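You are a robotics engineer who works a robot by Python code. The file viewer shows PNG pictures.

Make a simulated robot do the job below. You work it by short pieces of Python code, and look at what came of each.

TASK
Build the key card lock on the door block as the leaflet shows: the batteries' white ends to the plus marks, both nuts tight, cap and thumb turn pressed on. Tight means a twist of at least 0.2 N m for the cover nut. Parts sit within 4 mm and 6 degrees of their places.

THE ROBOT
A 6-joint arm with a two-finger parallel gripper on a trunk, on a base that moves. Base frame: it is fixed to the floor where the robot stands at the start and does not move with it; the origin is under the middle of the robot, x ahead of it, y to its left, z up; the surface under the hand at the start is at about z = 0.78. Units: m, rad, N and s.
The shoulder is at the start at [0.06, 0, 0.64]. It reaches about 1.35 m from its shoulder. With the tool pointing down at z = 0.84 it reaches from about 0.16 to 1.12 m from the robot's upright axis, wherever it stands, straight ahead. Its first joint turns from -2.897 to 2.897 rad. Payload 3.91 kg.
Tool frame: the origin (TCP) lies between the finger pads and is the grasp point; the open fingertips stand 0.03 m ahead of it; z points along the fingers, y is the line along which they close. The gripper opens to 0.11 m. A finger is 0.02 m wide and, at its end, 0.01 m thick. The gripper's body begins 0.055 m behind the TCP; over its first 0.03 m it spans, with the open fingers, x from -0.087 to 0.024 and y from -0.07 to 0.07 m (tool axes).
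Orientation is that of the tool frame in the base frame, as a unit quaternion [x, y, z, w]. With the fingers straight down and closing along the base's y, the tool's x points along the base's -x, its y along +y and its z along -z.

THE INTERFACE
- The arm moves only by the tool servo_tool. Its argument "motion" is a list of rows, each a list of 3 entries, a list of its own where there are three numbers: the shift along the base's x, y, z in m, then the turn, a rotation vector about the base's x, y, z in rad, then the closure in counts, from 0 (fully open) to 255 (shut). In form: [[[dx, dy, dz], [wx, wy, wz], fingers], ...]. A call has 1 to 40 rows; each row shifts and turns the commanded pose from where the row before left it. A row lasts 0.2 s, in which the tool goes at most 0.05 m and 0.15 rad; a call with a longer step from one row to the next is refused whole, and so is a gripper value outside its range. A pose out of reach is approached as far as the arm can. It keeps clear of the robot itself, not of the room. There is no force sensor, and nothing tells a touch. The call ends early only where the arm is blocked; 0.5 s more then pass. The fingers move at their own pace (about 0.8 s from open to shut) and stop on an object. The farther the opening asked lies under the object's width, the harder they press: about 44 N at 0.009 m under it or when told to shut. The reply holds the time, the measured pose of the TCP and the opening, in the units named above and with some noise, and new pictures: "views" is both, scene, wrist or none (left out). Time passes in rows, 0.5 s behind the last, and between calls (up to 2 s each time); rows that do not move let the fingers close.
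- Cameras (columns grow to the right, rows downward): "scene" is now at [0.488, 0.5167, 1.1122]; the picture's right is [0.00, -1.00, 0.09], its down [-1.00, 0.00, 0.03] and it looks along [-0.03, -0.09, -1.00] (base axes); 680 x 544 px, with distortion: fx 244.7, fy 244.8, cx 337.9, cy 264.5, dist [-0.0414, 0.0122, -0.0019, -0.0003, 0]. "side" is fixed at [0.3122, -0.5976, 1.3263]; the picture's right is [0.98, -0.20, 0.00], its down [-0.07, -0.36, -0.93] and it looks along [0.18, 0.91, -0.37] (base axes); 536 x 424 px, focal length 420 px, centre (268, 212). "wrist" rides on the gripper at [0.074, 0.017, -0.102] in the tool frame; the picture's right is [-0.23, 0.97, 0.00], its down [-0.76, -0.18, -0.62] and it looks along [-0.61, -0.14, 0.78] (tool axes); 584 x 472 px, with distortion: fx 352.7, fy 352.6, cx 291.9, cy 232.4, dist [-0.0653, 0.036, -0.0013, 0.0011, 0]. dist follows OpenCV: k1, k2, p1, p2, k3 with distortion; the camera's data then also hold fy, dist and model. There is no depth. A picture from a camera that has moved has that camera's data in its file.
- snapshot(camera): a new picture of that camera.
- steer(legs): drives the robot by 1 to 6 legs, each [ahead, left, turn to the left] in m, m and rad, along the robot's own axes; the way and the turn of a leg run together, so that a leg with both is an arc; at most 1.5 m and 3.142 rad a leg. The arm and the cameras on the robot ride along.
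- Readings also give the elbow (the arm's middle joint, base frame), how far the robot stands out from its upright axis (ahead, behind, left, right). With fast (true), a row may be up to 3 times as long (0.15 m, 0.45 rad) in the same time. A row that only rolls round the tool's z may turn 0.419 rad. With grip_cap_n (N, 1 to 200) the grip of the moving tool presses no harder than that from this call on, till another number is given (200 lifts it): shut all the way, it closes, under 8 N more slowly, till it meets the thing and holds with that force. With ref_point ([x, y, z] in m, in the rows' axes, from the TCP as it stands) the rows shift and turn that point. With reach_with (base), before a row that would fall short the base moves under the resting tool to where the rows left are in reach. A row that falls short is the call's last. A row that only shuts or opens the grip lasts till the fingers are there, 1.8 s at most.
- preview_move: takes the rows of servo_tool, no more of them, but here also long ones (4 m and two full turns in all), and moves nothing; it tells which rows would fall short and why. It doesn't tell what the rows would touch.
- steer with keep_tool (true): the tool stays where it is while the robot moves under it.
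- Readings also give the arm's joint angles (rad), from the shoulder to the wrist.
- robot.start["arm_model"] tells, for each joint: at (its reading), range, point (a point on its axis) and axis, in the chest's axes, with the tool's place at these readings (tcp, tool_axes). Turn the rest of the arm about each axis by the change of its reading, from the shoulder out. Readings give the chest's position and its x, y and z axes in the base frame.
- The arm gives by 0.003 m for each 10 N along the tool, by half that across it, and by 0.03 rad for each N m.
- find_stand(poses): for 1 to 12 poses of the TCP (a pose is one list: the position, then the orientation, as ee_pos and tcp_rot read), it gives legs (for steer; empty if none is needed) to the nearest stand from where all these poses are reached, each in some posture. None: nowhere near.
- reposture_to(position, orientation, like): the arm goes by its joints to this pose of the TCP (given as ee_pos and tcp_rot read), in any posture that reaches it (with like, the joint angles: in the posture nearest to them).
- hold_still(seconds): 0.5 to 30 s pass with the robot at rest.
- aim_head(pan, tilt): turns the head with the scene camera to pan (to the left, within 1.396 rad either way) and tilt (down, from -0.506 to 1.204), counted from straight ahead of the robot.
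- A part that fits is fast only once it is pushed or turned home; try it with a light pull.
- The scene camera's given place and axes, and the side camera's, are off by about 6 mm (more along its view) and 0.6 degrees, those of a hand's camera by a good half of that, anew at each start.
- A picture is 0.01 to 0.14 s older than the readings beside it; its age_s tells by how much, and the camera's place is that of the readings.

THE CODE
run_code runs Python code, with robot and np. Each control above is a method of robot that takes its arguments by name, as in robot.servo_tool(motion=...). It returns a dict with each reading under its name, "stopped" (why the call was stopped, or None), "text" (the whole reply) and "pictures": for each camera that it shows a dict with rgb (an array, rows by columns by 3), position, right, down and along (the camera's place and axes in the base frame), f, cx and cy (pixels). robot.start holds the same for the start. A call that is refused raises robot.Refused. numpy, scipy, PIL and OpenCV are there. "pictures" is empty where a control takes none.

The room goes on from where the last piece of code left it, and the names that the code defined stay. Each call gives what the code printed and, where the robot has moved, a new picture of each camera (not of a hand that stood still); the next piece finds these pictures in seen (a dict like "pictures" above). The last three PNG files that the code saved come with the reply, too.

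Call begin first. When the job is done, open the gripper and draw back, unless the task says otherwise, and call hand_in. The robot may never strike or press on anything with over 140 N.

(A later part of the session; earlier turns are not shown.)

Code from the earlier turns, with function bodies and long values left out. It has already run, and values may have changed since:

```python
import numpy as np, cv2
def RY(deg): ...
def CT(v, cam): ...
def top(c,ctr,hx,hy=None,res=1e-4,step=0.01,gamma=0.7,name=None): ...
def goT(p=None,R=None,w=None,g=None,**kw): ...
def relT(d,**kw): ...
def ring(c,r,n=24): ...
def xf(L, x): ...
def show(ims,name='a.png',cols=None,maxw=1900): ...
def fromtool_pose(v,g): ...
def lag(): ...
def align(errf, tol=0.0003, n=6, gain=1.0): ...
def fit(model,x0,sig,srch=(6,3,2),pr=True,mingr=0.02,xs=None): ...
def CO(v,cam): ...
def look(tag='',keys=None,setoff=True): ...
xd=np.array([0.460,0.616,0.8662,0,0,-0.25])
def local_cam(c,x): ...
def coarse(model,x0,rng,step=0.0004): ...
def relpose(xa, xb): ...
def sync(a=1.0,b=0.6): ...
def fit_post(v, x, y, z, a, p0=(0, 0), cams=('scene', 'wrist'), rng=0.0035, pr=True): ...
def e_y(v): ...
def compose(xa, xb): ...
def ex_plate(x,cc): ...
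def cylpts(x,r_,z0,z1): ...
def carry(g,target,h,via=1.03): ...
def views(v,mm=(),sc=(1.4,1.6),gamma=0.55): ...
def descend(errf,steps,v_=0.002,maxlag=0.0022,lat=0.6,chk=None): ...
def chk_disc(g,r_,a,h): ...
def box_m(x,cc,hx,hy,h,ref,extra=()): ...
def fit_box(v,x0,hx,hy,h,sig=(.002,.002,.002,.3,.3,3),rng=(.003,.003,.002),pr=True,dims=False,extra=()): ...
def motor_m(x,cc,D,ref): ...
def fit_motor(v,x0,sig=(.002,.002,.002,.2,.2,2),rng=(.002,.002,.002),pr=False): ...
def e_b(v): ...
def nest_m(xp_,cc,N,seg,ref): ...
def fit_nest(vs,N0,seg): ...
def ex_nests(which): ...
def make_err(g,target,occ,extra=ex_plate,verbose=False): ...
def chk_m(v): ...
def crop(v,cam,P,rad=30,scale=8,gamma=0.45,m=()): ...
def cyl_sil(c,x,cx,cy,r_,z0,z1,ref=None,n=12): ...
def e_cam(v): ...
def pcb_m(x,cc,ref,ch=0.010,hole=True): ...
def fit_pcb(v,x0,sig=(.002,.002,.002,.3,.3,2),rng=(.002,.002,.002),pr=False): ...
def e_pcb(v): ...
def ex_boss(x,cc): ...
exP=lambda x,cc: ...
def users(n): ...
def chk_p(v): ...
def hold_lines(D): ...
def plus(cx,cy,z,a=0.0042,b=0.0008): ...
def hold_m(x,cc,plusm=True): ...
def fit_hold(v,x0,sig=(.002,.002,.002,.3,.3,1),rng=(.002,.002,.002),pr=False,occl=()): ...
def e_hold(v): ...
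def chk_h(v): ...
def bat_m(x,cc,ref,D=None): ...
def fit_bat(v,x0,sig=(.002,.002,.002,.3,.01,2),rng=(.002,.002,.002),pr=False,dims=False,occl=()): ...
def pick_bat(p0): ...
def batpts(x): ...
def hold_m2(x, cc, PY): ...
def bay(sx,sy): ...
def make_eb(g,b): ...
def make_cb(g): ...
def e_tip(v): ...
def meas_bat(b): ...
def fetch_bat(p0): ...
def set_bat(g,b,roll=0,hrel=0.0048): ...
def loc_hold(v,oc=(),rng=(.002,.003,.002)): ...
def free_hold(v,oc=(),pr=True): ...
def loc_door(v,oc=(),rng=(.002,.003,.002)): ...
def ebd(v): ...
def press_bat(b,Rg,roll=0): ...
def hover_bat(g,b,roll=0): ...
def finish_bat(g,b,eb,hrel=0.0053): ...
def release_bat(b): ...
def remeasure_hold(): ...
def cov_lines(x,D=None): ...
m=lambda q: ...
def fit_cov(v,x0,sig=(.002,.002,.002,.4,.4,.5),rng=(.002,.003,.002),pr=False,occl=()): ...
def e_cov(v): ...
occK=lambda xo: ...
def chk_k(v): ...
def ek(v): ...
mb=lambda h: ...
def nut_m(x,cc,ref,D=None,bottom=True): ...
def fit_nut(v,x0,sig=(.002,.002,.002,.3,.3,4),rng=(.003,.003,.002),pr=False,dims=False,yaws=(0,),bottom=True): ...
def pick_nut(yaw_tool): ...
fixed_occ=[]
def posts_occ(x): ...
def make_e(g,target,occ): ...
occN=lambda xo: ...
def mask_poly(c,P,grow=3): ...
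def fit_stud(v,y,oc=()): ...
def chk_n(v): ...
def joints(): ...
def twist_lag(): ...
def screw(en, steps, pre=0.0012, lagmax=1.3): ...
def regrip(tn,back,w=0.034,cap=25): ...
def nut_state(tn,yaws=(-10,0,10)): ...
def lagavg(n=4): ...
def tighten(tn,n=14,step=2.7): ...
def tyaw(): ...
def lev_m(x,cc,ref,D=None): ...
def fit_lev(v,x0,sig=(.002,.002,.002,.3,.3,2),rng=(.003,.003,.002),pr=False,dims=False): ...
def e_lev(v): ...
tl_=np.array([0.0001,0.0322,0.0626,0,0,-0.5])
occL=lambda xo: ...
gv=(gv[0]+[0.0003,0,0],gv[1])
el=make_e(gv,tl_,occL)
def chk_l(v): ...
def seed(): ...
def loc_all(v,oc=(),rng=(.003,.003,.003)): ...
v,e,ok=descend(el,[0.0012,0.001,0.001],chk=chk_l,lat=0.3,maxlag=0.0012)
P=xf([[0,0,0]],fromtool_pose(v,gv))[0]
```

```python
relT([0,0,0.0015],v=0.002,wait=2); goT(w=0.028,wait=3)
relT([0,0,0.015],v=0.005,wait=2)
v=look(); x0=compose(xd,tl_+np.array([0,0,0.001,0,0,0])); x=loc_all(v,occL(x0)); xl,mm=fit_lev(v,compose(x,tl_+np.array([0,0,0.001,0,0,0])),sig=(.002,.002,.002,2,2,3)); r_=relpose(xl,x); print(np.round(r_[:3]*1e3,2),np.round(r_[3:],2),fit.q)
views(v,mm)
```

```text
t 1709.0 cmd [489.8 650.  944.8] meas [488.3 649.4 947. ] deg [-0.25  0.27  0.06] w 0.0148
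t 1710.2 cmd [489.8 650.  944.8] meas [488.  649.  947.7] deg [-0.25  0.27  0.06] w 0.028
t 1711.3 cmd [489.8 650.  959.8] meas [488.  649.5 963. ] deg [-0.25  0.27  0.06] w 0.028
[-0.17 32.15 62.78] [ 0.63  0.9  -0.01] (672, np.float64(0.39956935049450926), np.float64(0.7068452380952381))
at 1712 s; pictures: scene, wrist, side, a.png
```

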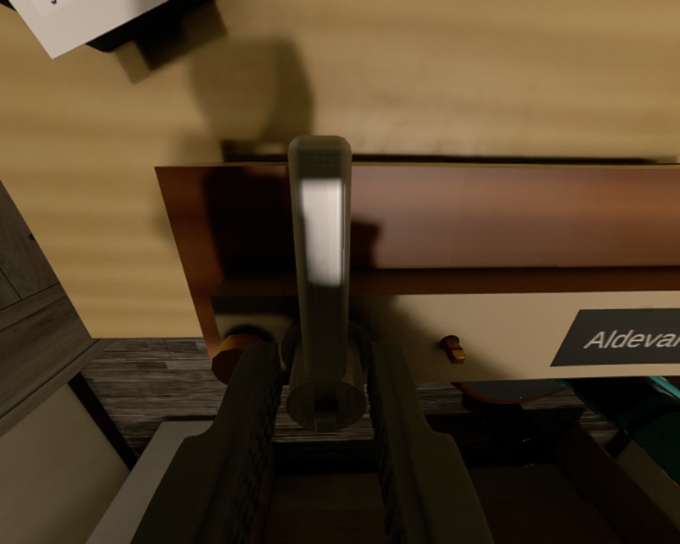

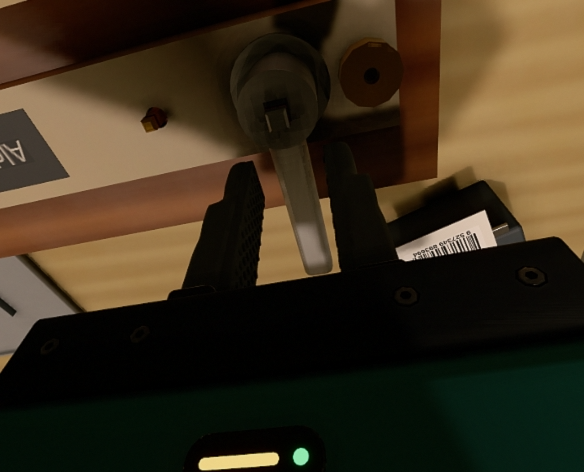

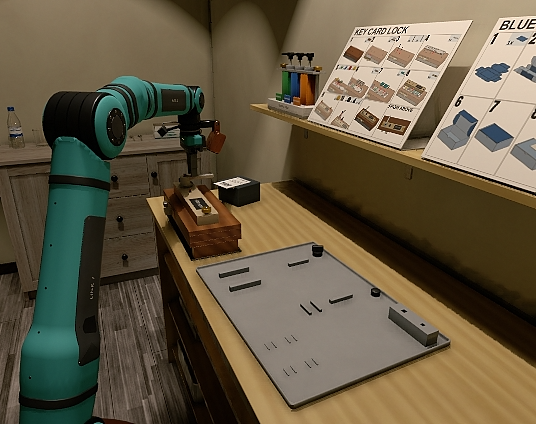

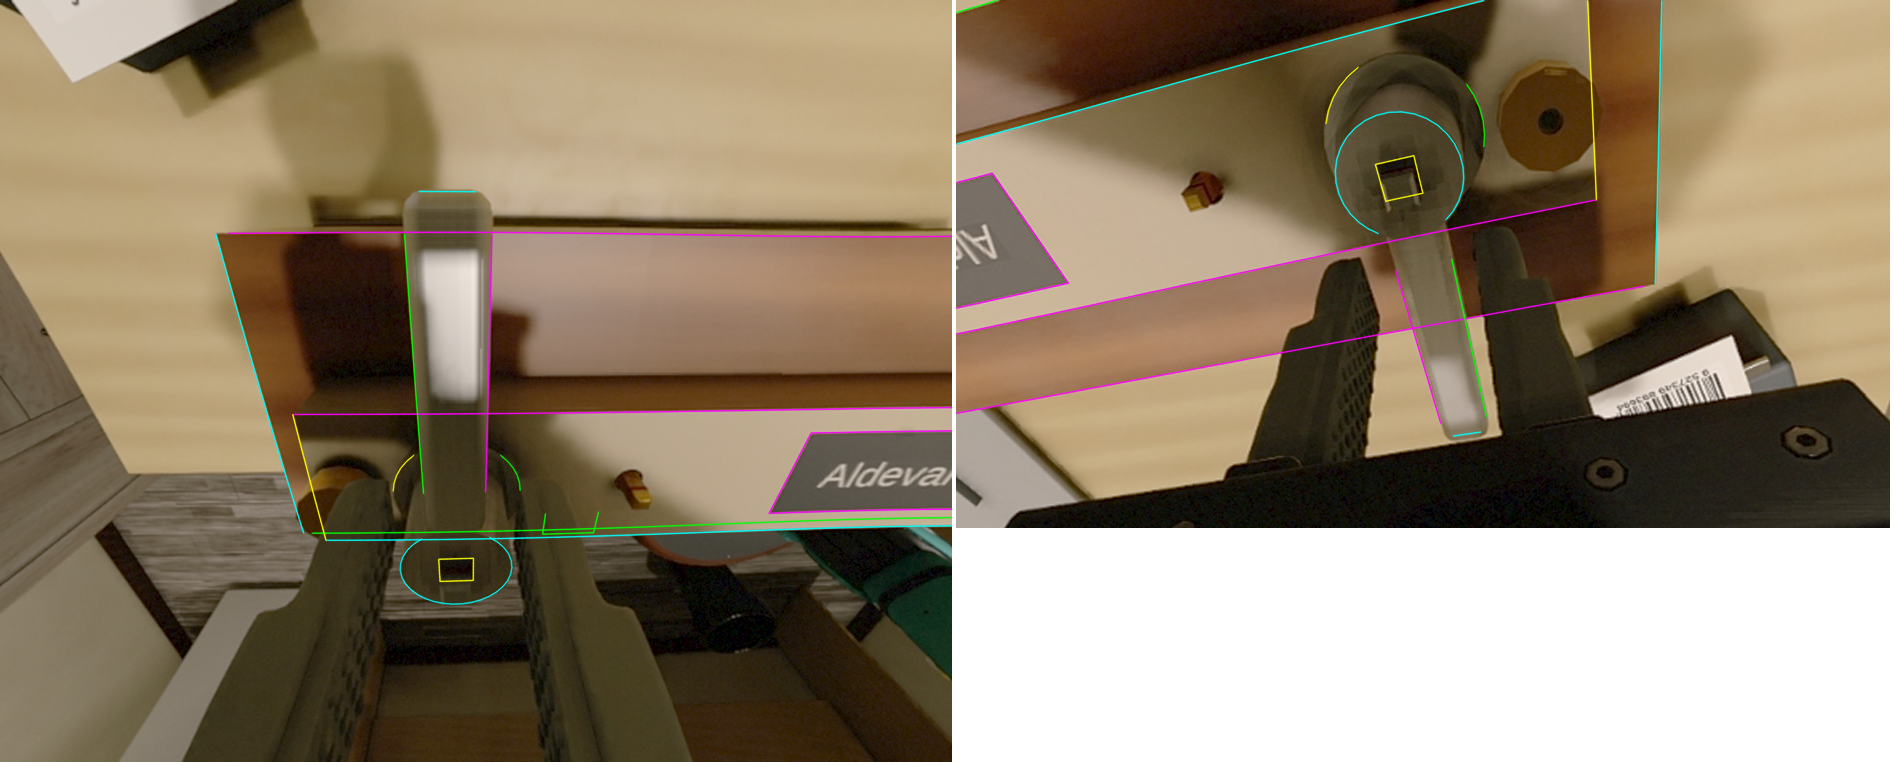

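```python
print(len(fixed_occ))
XL=np.array([0.0,0.0322,0.0628,0,0,0.0])
relT([0,0,0.02],v=0.008,wait=1,q=True)
goT([0.455,0.60,1.0],w=0.06,v=0.015,wait=2); sync()
v=look(); x=loc_all(v,occL(compose(xd,XL)));print(v['fq'])
xl,mm=fit_lev(v,compose(x,XL),sig=(.002,.002,.002,2,2,3)); r_=relpose(xl,x); print('lever',np.round(r_[:3]*1e3,2),np.round(r_[3:],2),fit.q)
r1,m1=fit_post(v,x,0.032,0.0712,0.004); r2,m2=fit_post(v,x,-0.032,0.041,0.003)
P=xf([[0,0.032,0.065]],x)[0]; Q=xf([[0,-0.032,0.036]],x)[0]
show([crop(v,'scene',P,50,8,0.45,m1),crop(v,'wrist',P,50,8,0.45,m1)])
```

```text
2
t 1714.3 cmd [ 455.  600. 1000.] meas [ 455.3  600.  1002.1] deg [ 0.19 -0.   -0.05] w 0.0602
(1232, np.float64(0.11176719774759458), np.float64(0.984577922077922))
lever [-0.15 32.26 62.72] [-0.13  0.04  0.03] (537, np.float64(0.33861910971923437), np.float64(0.8156424581005587))
post top [ 0.56 -0.64 71.17] [-0.2  0.2  0.9] [96.    0.5   0.56]
post top [-0.17 -0.25 41.34] [-1.2  0.7  4.6] [112.     0.41   0.66]
at 1715 s; pictures: scene, wrist, side, a.png
```

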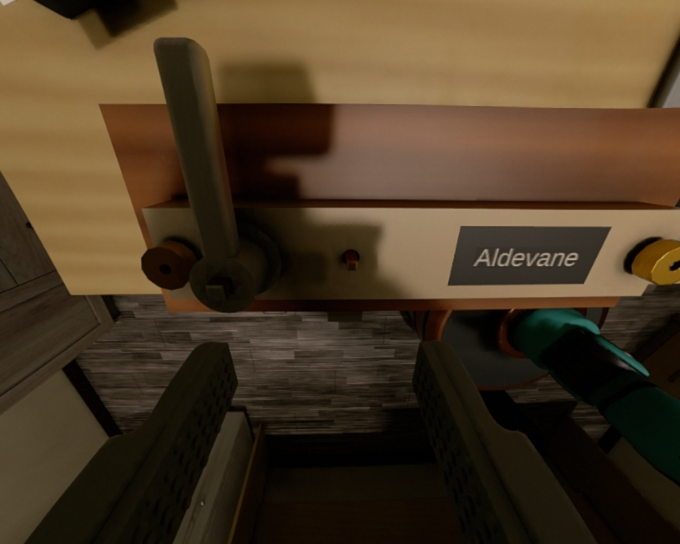

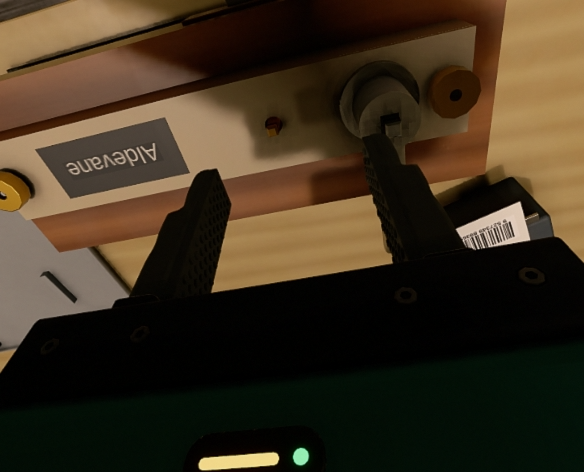

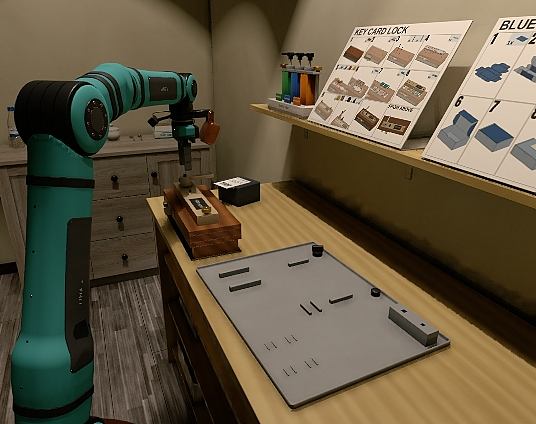

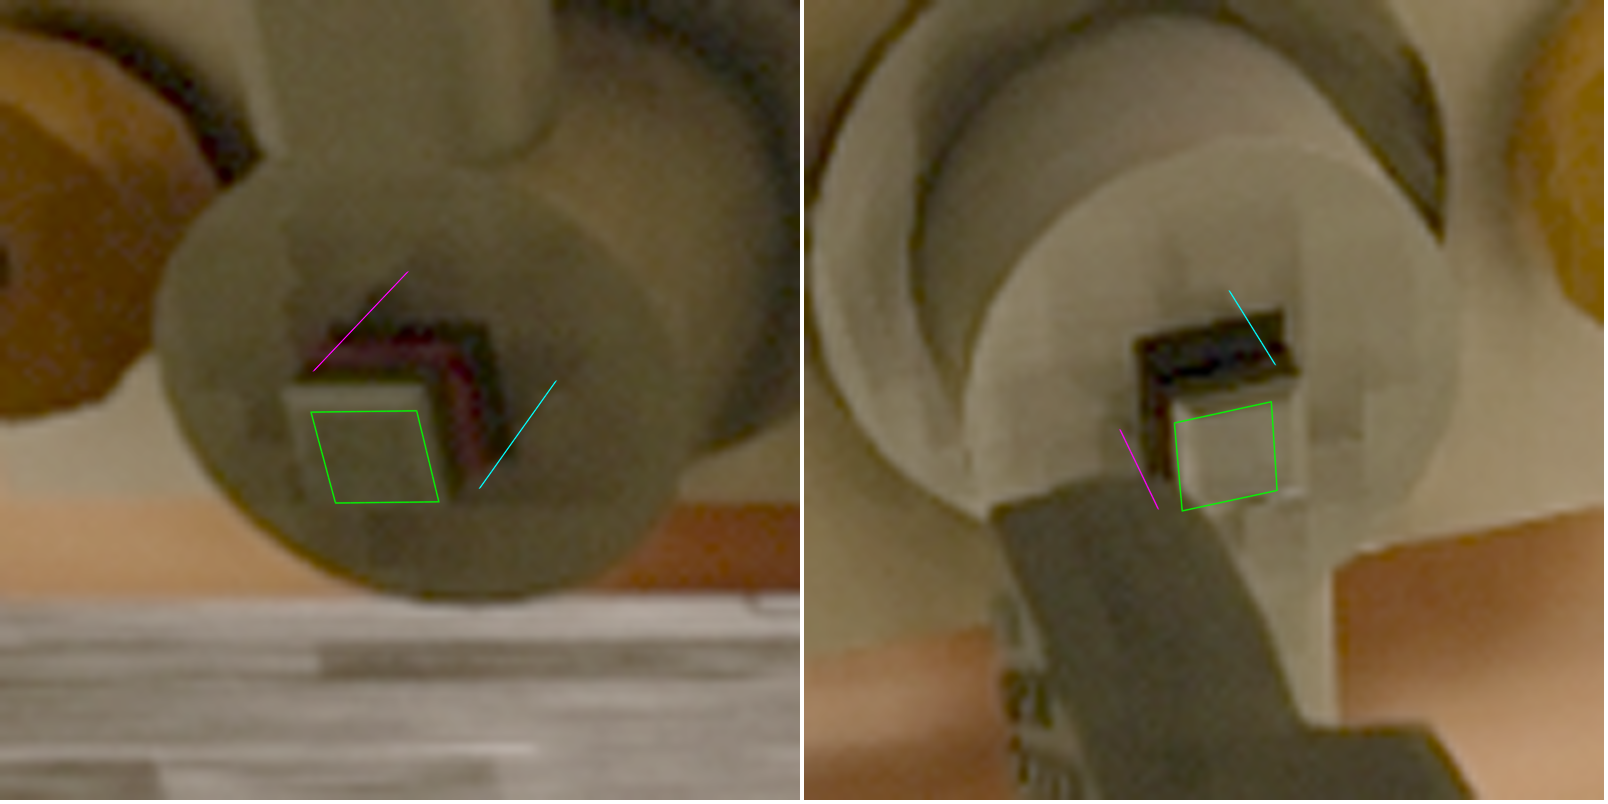

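```python
fixed_occ+=occL(XL)
def dtop(v,cam,x,P,h=0.009,res=3e-5,gamma=0.5):
    Q=xf([P],x)[0]; return top(CT(v,cam),Q,h,h,res=res,step=0.002,gamma=gamma),Q
goT([0.462,0.640,0.985],w=0.07,v=0.015,wait=2)
v=look(); x=loc_all(v); print(v['fq'],x)
ims=[]
for cam in ('scene','wrist'):
    im,Q=dtop(v,cam,x,[0,0.032,0.0702],0.010,3e-5); ims.append(im)
print(Q*1e3); show(ims); vS=v; xS=x
```

```text
t 1715.6 cmd [462. 640. 985.] meas [461.1 638.8 985.5] deg [-0.03  0.12  0.09] w 0.0703
(1040, np.float64(0.1216121033348608), np.float64(0.9769230769230769)) [ 0.461   0.619   0.8667  0.3279 -0.0165 -0.4719]
[461.2688 650.5883 937.1261]
at 1716 s; pictures: scene, wrist, side, a.png
```

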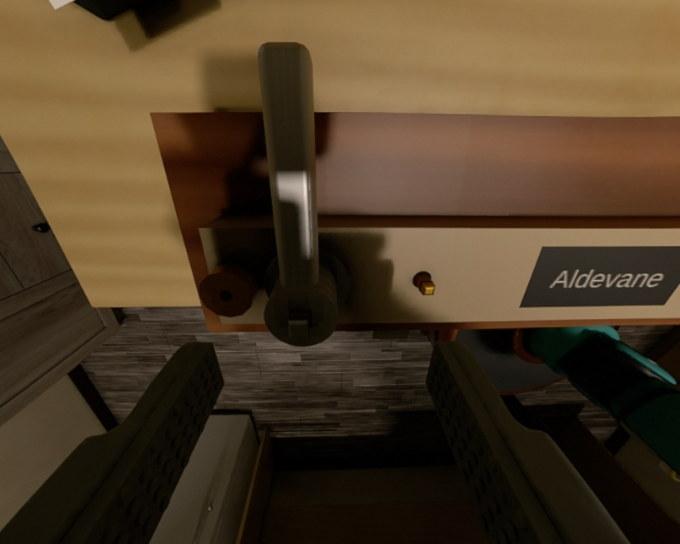

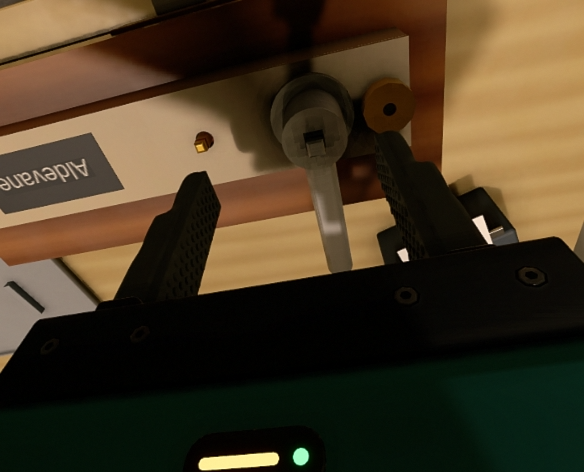

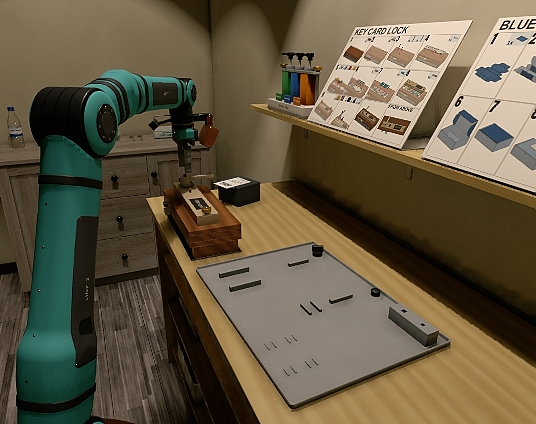

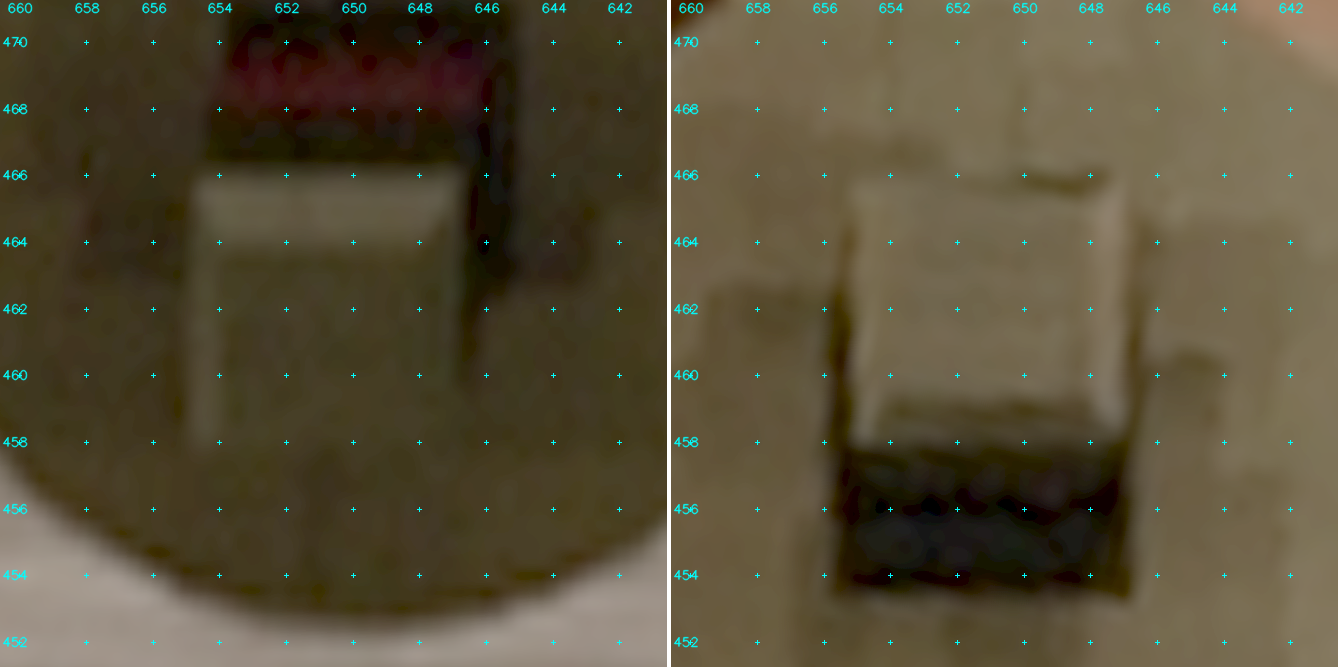

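```python
goT([0.462,0.575,0.975],w=0.07,v=0.015,wait=2)
v=look(); x=loc_all(v); print(v['fq'],x)
ims=[]
for cam in ('scene','wrist'):
    im,Q=dtop(v,cam,x,[0,-0.032,0.040],0.010,3e-5); ims.append(im)
print(Q*1e3); show(ims); vB=v; xB=x
r2,m2=fit_post(v,x,-0.032,0.041,0.003)
import os; print([f for f in os.listdir('.') if f.endswith('png')])
```

```text
t 1717.5 cmd [462. 575. 975.] meas [463.  575.  976.2] deg [-0.03  0.12 -0.02] w 0.0703
(1082, np.float64(0.10642107510665613), np.float64(0.966728280961183)) [ 0.4607  0.6176  0.868   0.3138  0.0239 -0.455 ]
[460.4324 585.3876 907.8237]
post top [ 0.17 -0.1  41.36] [-0.3 -0.  -4.3] [111.     0.21   0.79]
['a.png', 'c.png', 'side.png', 'b.png']
at 1718 s; pictures: scene, wrist, side, a.png
```

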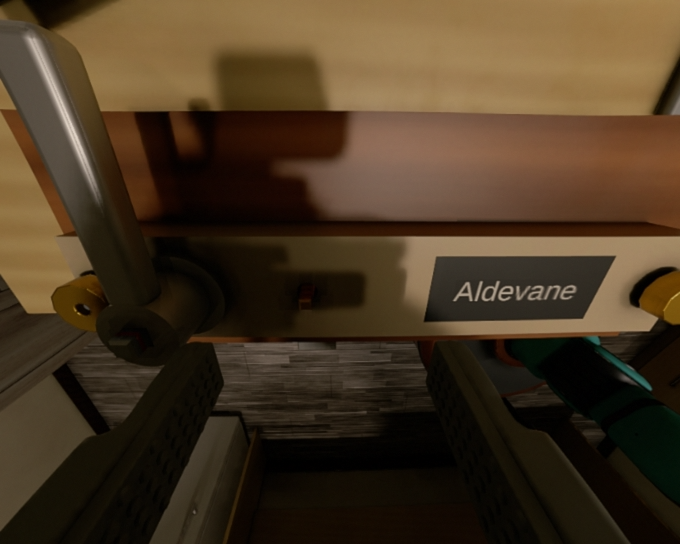

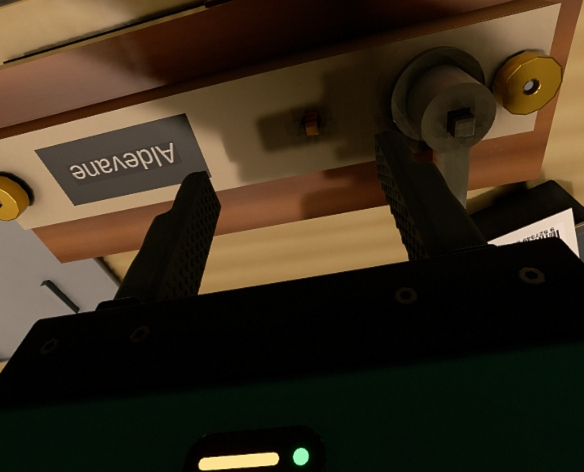

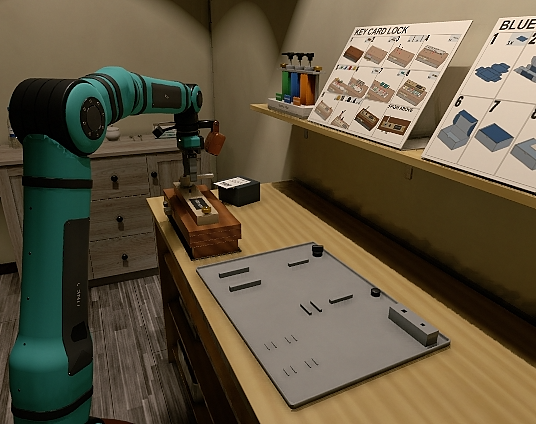

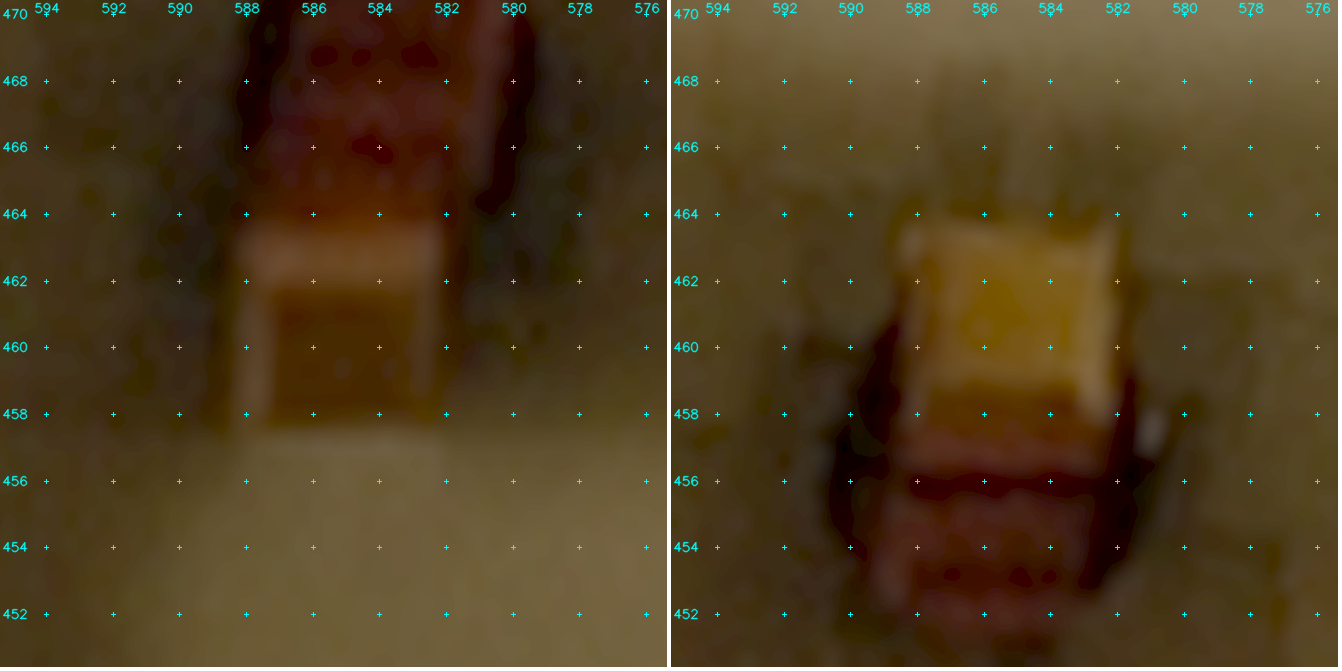

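```python
goT([0.462,0.56,1.03],v=0.02,wait=0,q=True)
goT([0.55,0.25,1.03],RY(0),v=0.035,wait=0,q=True)
goT([0.62,0.06,0.94],w=0.05,v=0.035,wait=0,q=True)
goT([0.66,0.018,0.90],v=0.02,wait=2); sync()
goT([0.70,0.018,0.868],v=0.012,wait=2)
v=look(); P=[0.743,0.018,0.795]
show([crop(v,'scene',P,60,7,0.45),crop(v,'wrist',P,60,7,0.45)])
```

```text
t 1725.1 cmd [660.  18. 900.] meas [658.8  17.5 900.3] deg [ 0.09 -0.24  0.29] w 0.05
t 1726.6 cmd [700.  18. 868.] meas [698.9  17.4 866.7] deg [0.05 0.02 0.12] w 0.05
at 1727 s; pictures: scene, wrist, side, a.png
```

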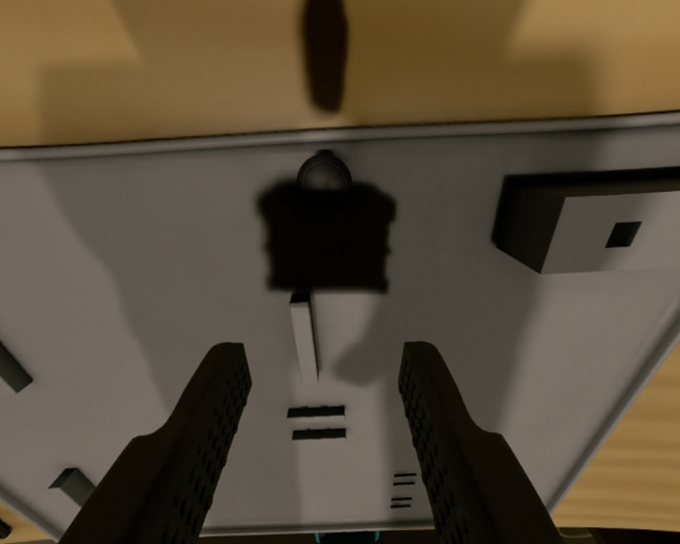

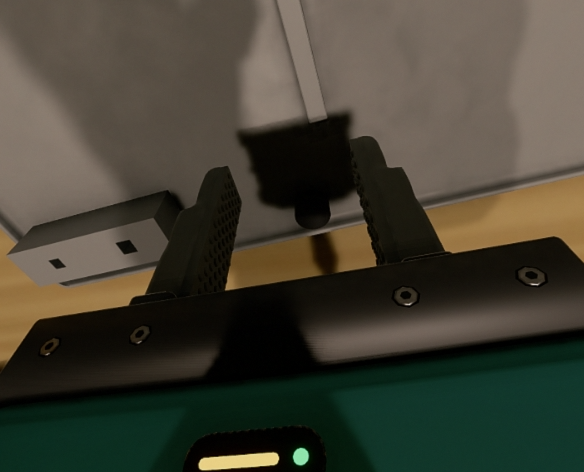

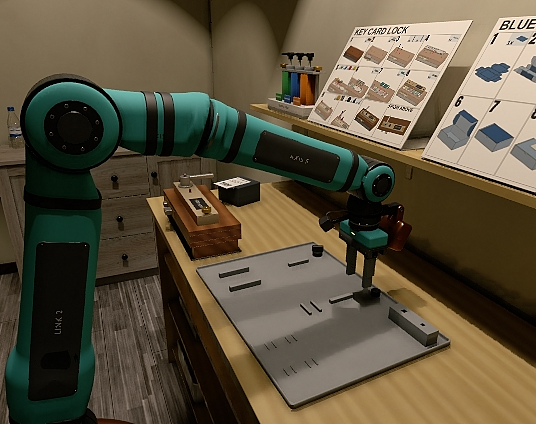

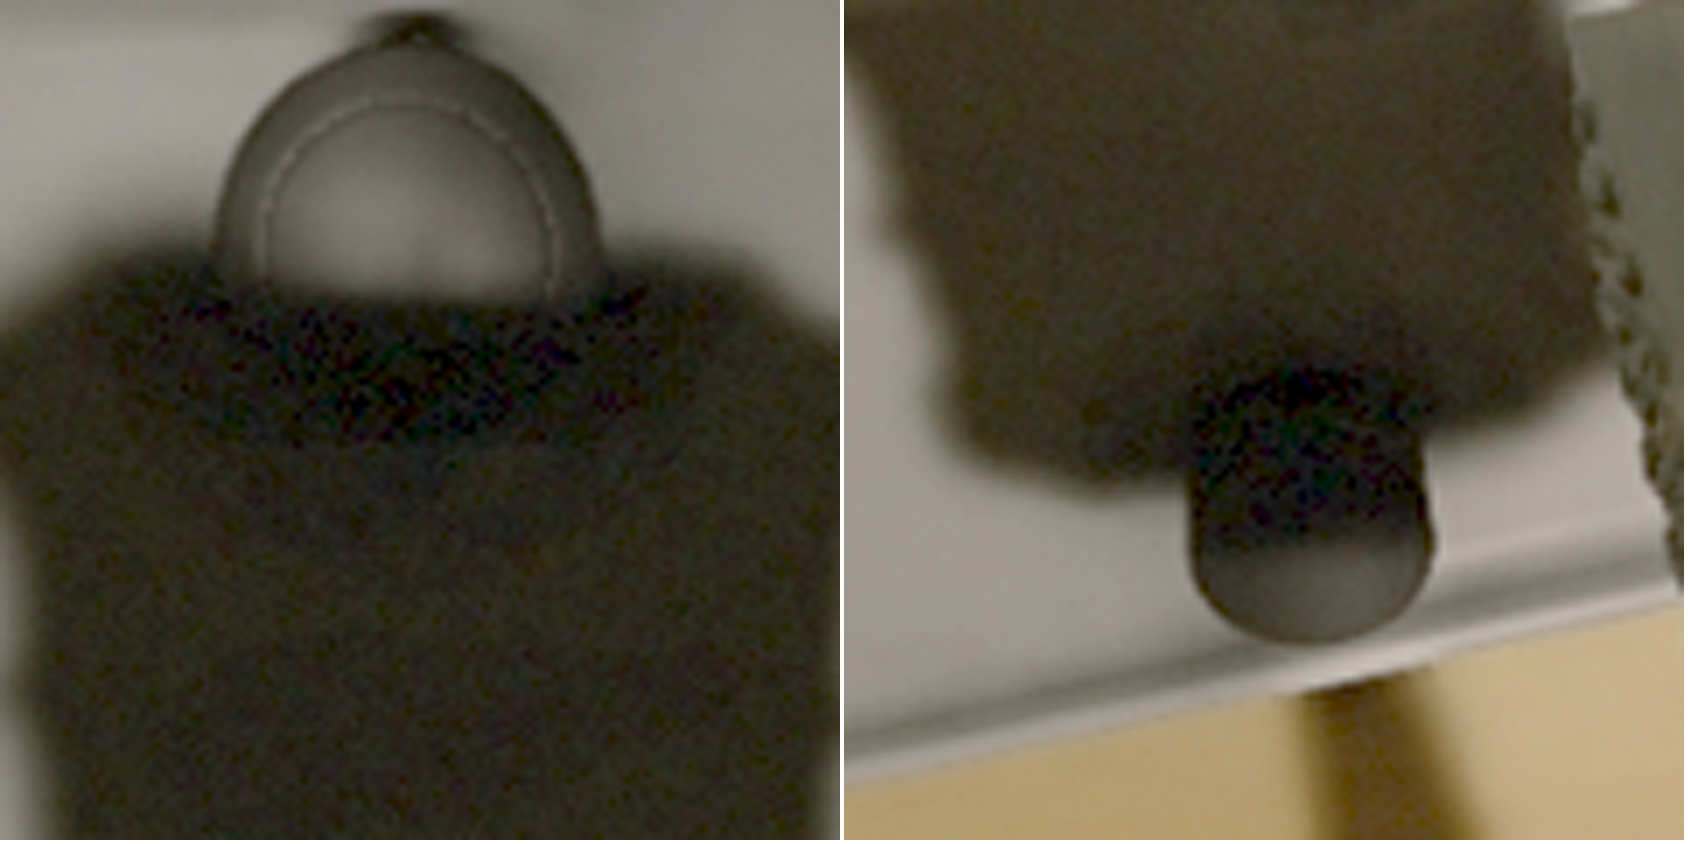

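```python
goT([0.735,0.065,0.855],w=0.11,v=0.012,wait=2)
v=look(); P=[0.743,0.018,0.795]; vC1=v
show([crop(v,'scene',P,55,8,0.45),crop(v,'wrist',P,55,8,0.45)])
```

```text
t 1728.8 cmd [735.  65. 855.] meas [735.1  65.5 854.4] deg [-0.17  0.16  0.12] w 0.1101
at 1729 s; pictures: scene, wrist, side, a.png
```

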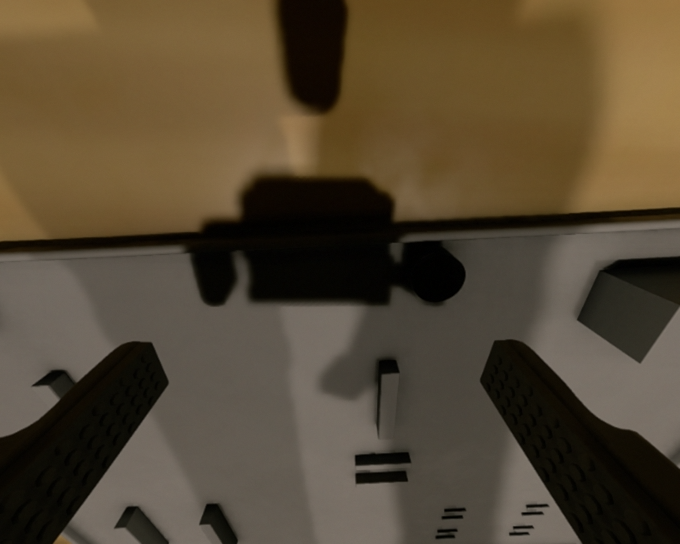

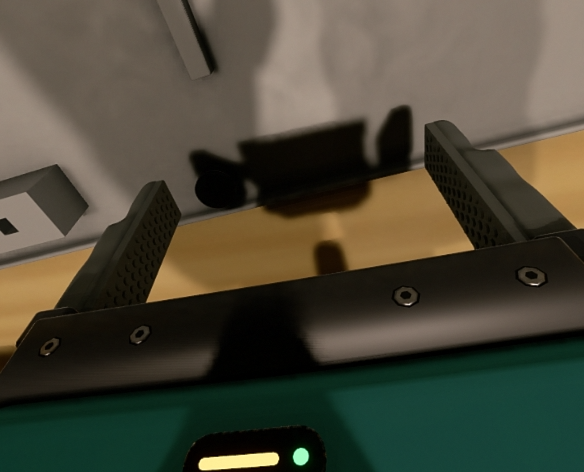

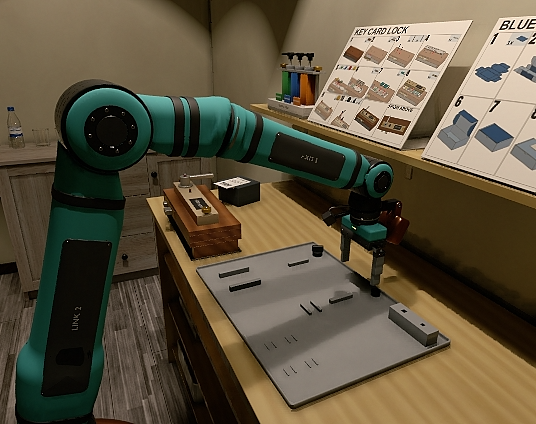

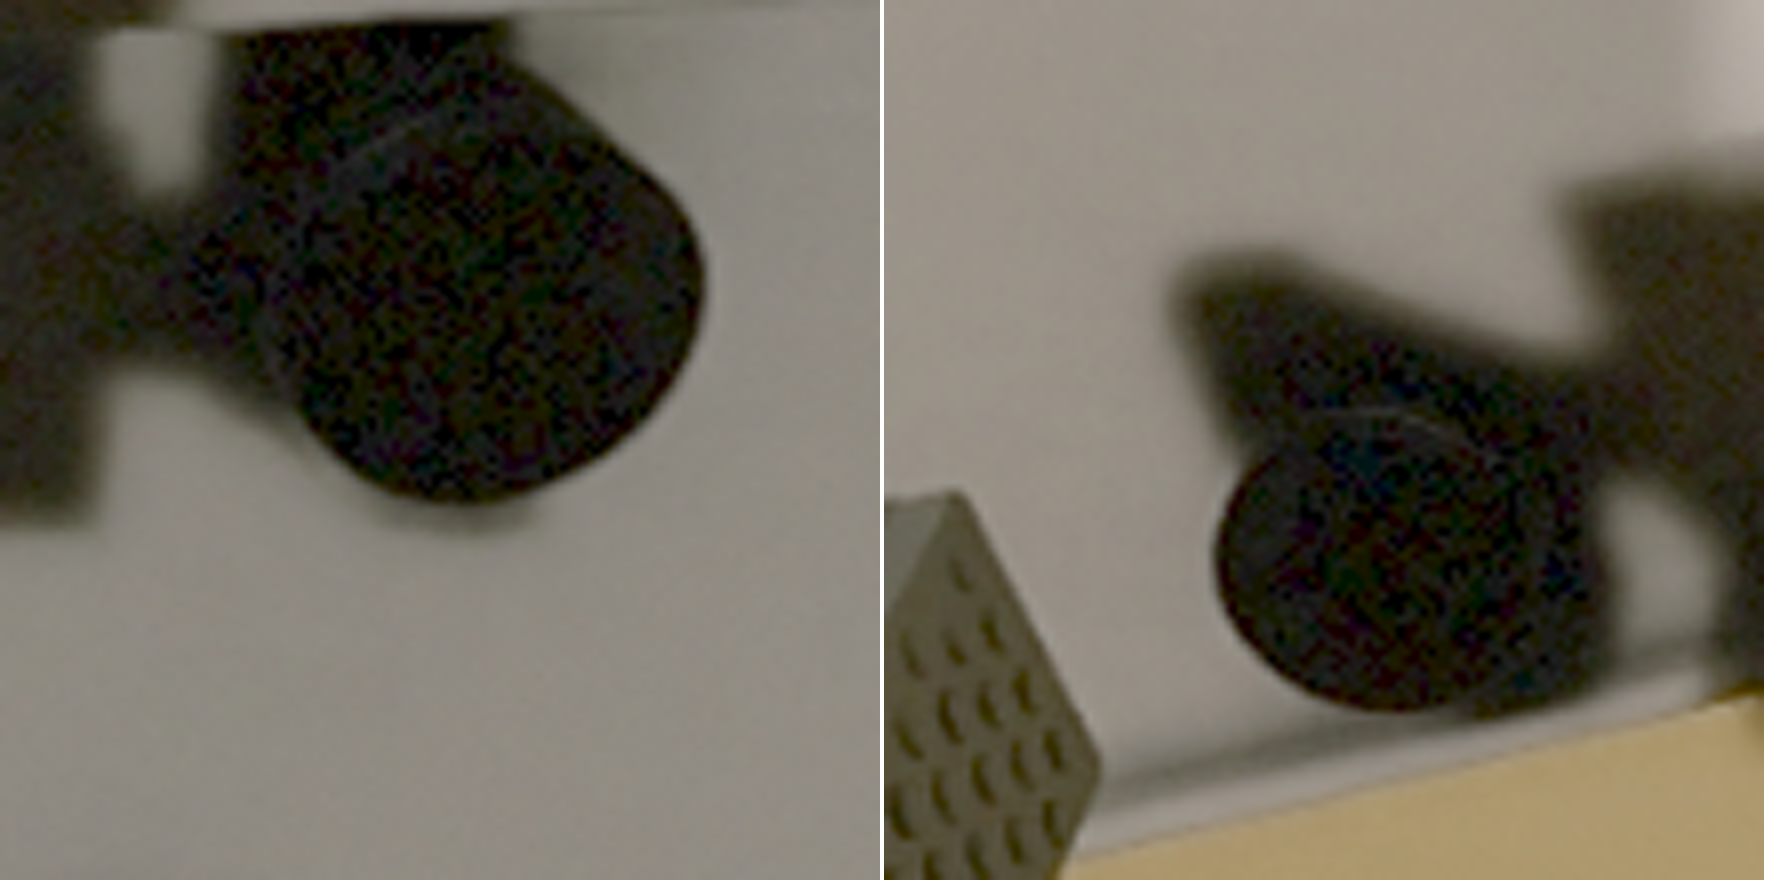

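```python
goT([0.715,0.068,0.855],w=0.02,v=0.012,wait=2)
v=look(); P=[0.743,0.018,0.795]; vC2=v
def cap_m(x,cc,r_,h,ref,full=True):
    out=[]
    for c in cc:
        C=local_cam(c,ref); th=np.arctan2(C[1],C[0]); d=np.hypot(C[0],C[1]); al=np.arccos(min(1,r_/d)) if d>r_ else 0
        if al<0.3: out.append((c,xf(ring([0,0,0],r_,36),x))); continue
        t=th+np.linspace(al,2*np.pi-al,20); out.append((c,xf(np.c_[r_*np.cos(t),r_*np.sin(t),0*t],x)))
        t=th+np.linspace(-al,al,14); out.append((c,xf(np.c_[r_*np.cos(t),r_*np.sin(t),-h+0*t],x)))
        for s in (-1,1):
            t=th+s*al; out.append((c,xf([[r_*np.cos(t),r_*np.sin(t),-0.001],[r_*np.cos(t),r_*np.sin(t),-h+0.001]],x)))
    return out
def fit_cap(v,x0,sig=(.002,.002,.002,.2,.2,.01),rng=(.003,.003,.002),pr=True,dims=False,oc=()):
    cc=[CO(v,cam) for cam in ('scene','wrist')]
    for c in cc:
        for P in oc: mask_poly(c,P)
    m=lambda x:cap_m(x[:6],cc,*(x[6:] if dims else CPD),x0)
    x=coarse(m,np.r_[x0,CPD if dims else []],rng,0.0005); x=fit(m,x,list(sig)+([.001,.002] if dims else []),srch=(4,3,2,2),pr=pr); return x,m(x)
print('CPD' in globals()); CPD=np.array([0.011,0.012])
xc,mm=fit_cap(v,np.array([0.743,0.018,0.798,0,0,0]),rng=(.005,.005,.004),dims=True)
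show([crop(v,'scene',P,55,8,0.45,mm),crop(v,'wrist',P,55,8,0.45,mm)])
```

```text
t 1729.9 cmd [715.  68. 855.] meas [716.1  66.9 854. ] deg [-0.28  0.17  0.11] w 0.0196
False
fit n 133 med px 0.41 inl 0.65 x [0.749  0.015  0.7945 0.0098 0.0077 0.     0.0106 0.0109]
at 1730 s; pictures: scene, wrist, side, a.png
```

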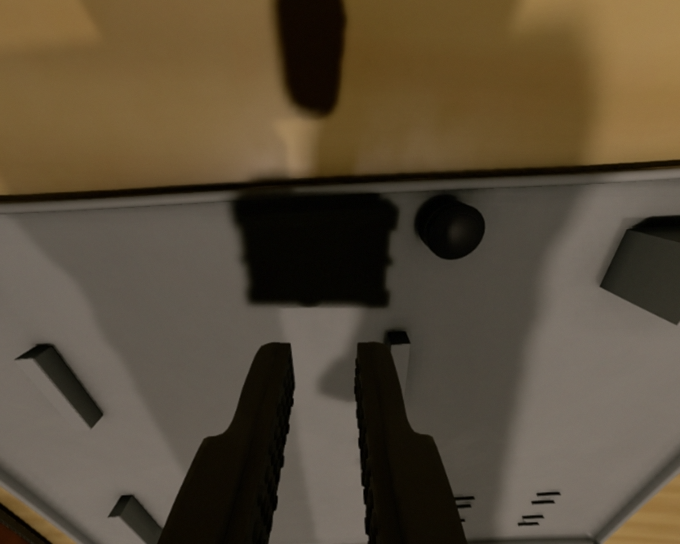

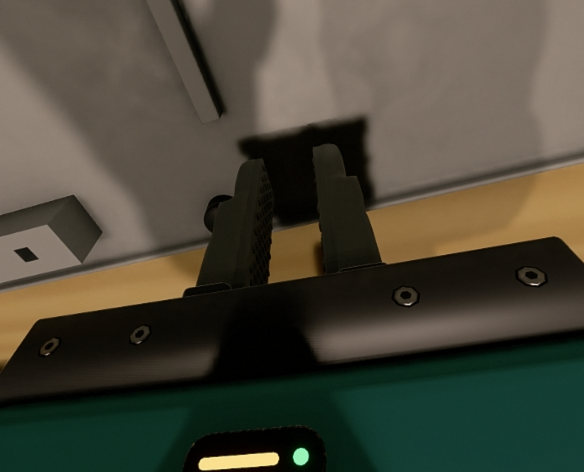

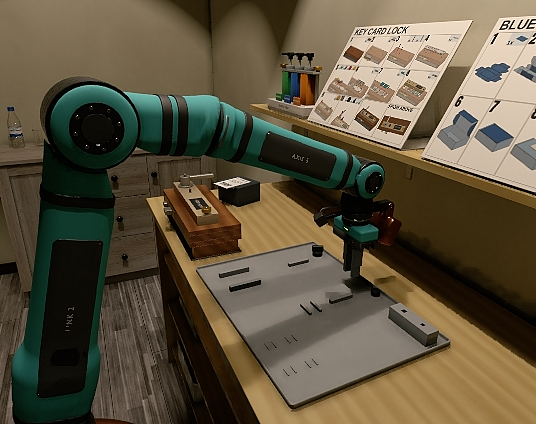

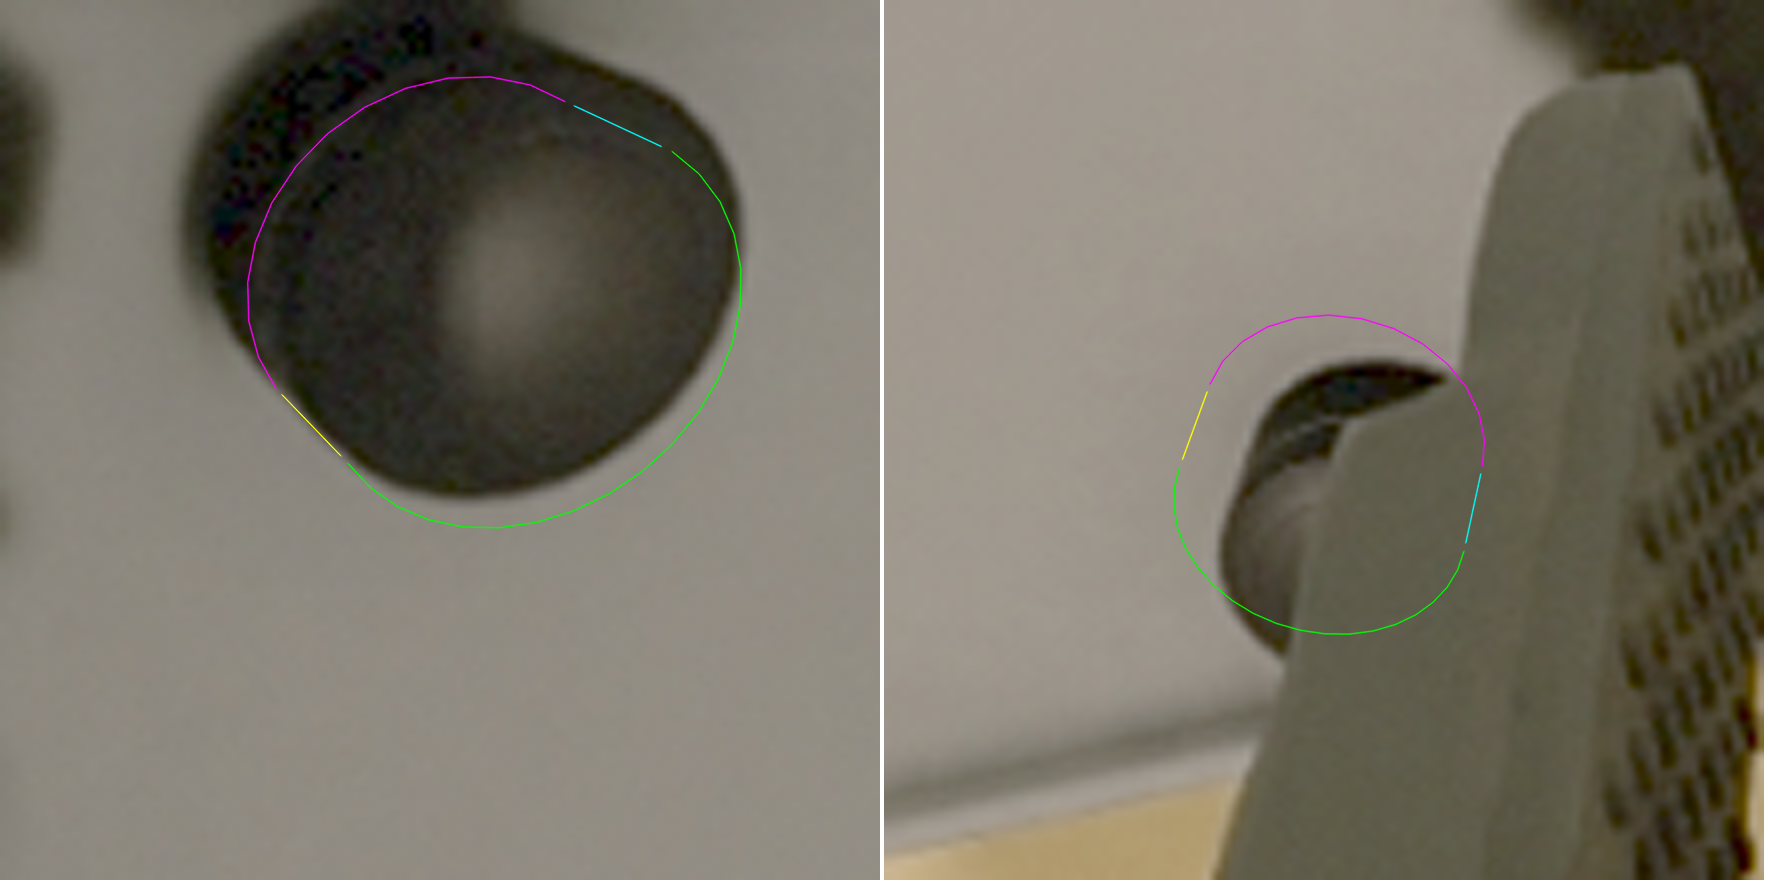

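```python
def cap_sil(x,cc,r_,h,ref,hs=0.007):
    out=[]
    for c in cc:
        C=local_cam(c,ref); th=np.arctan2(C[1],C[0]); d=np.hypot(C[0],C[1]); al=np.arccos(min(1,r_/d)) if d>r_ else 0
        t=th+np.linspace(al,2*np.pi-al,20); out.append((c,xf(np.c_[r_*np.cos(t),r_*np.sin(t),0*t],x)))
        for s in (-1,1):
            t=th+s*al; out.append((c,xf([[r_*np.cos(t),r_*np.sin(t),-0.001],[r_*np.cos(t),r_*np.sin(t),-hs]],x)))
    return out
x0=np.array([0.750,0.016,0.798,0,0,0])
cc=[CO(vC1,'scene'),CO(vC1,'wrist'),CO(vC2,'scene')]
m=lambda x:cap_sil(x[:6],cc,x[6],0.012,x0)
x=coarse(m,np.r_[x0,0.010],(.005,.005,.005),0.0005); x=fit(m,x,[.002,.002,.002,.1,.1,.01,.001],srch=(4,3,2,2)); mm=m(x)
show([crop(vC1,'scene',x[:3],50,6,0.45,mm[:3]),crop(vC1,'wrist',x[:3],50,6,0.45,mm[3:6]),crop(vC2,'scene',x[:3],50,6,0.45,mm[6:])]); xcap=x[:6].copy()
```

```text
fit n 162 med px 0.21 inl 0.95 x [0.7522 0.018  0.7977 0.0011 0.0073 0.     0.0109]
at 1730 s; pictures: a.png
```

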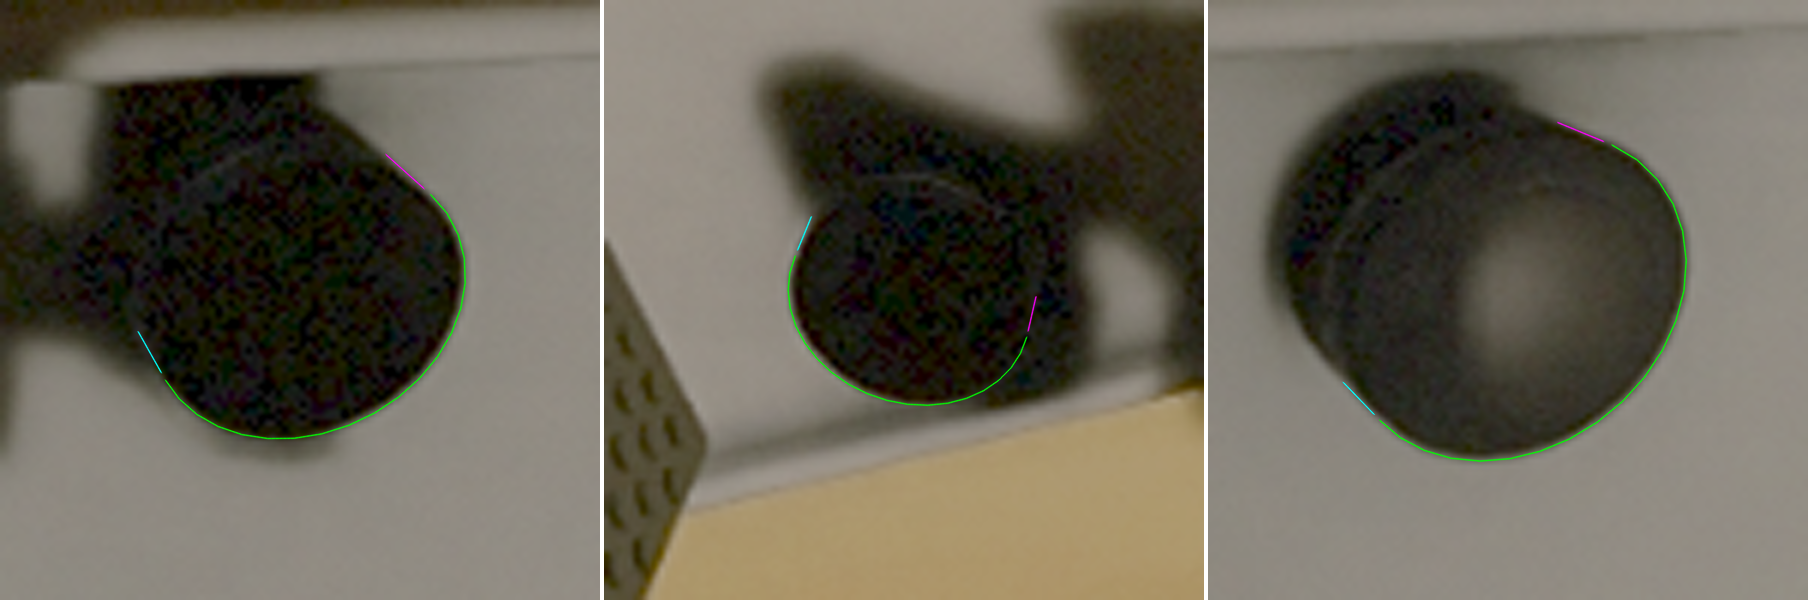

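```python
goT([0.715,0.018,0.845],w=0.044,v=0.012,wait=1); sync()
goT([0.751,0.018,0.838],v=0.008,wait=2)
v=look(); CPD=np.array([0.0109,0.012])
def fit_cap(v,x0,sig=(.002,.002,.002,.2,.2,.01),rng=(.003,.003,.002),pr=True,oc=(),full=False):
    cc=[CO(v,cam) for cam in ('scene','wrist')]
    for c in cc:
        for P in oc: mask_poly(c,P)
    m=lambda x:(cap_m if full else cap_sil)(x[:6],cc,*CPD,x0)
    x=coarse(m,x0,rng,0.0005); x=fit(m,x,list(sig),srch=(4,3,2,2),pr=pr); return x,m(x)
xc,mm=fit_cap(v,xcap)
show([crop(v,'scene',xc[:3],65,7,0.4,mm),crop(v,'wrist',xc[:3],65,7,0.4,mm)])
```

```text
t 1732.0 cmd [715.  18. 845.] meas [716.6  18.8 843.9] deg [-0.38  0.29  0.23] w 0.044
t 1733.4 cmd [751.  18. 838.] meas [749.6  17.5 837.8] deg [-0.03  0.22 -0.14] w 0.044
fit n 107 med px 0.17 inl 0.84 x [ 0.7537  0.0187  0.7977 -0.0099  0.0278 -0.    ]
at 1734 s; pictures: scene, wrist, side, a.png
```

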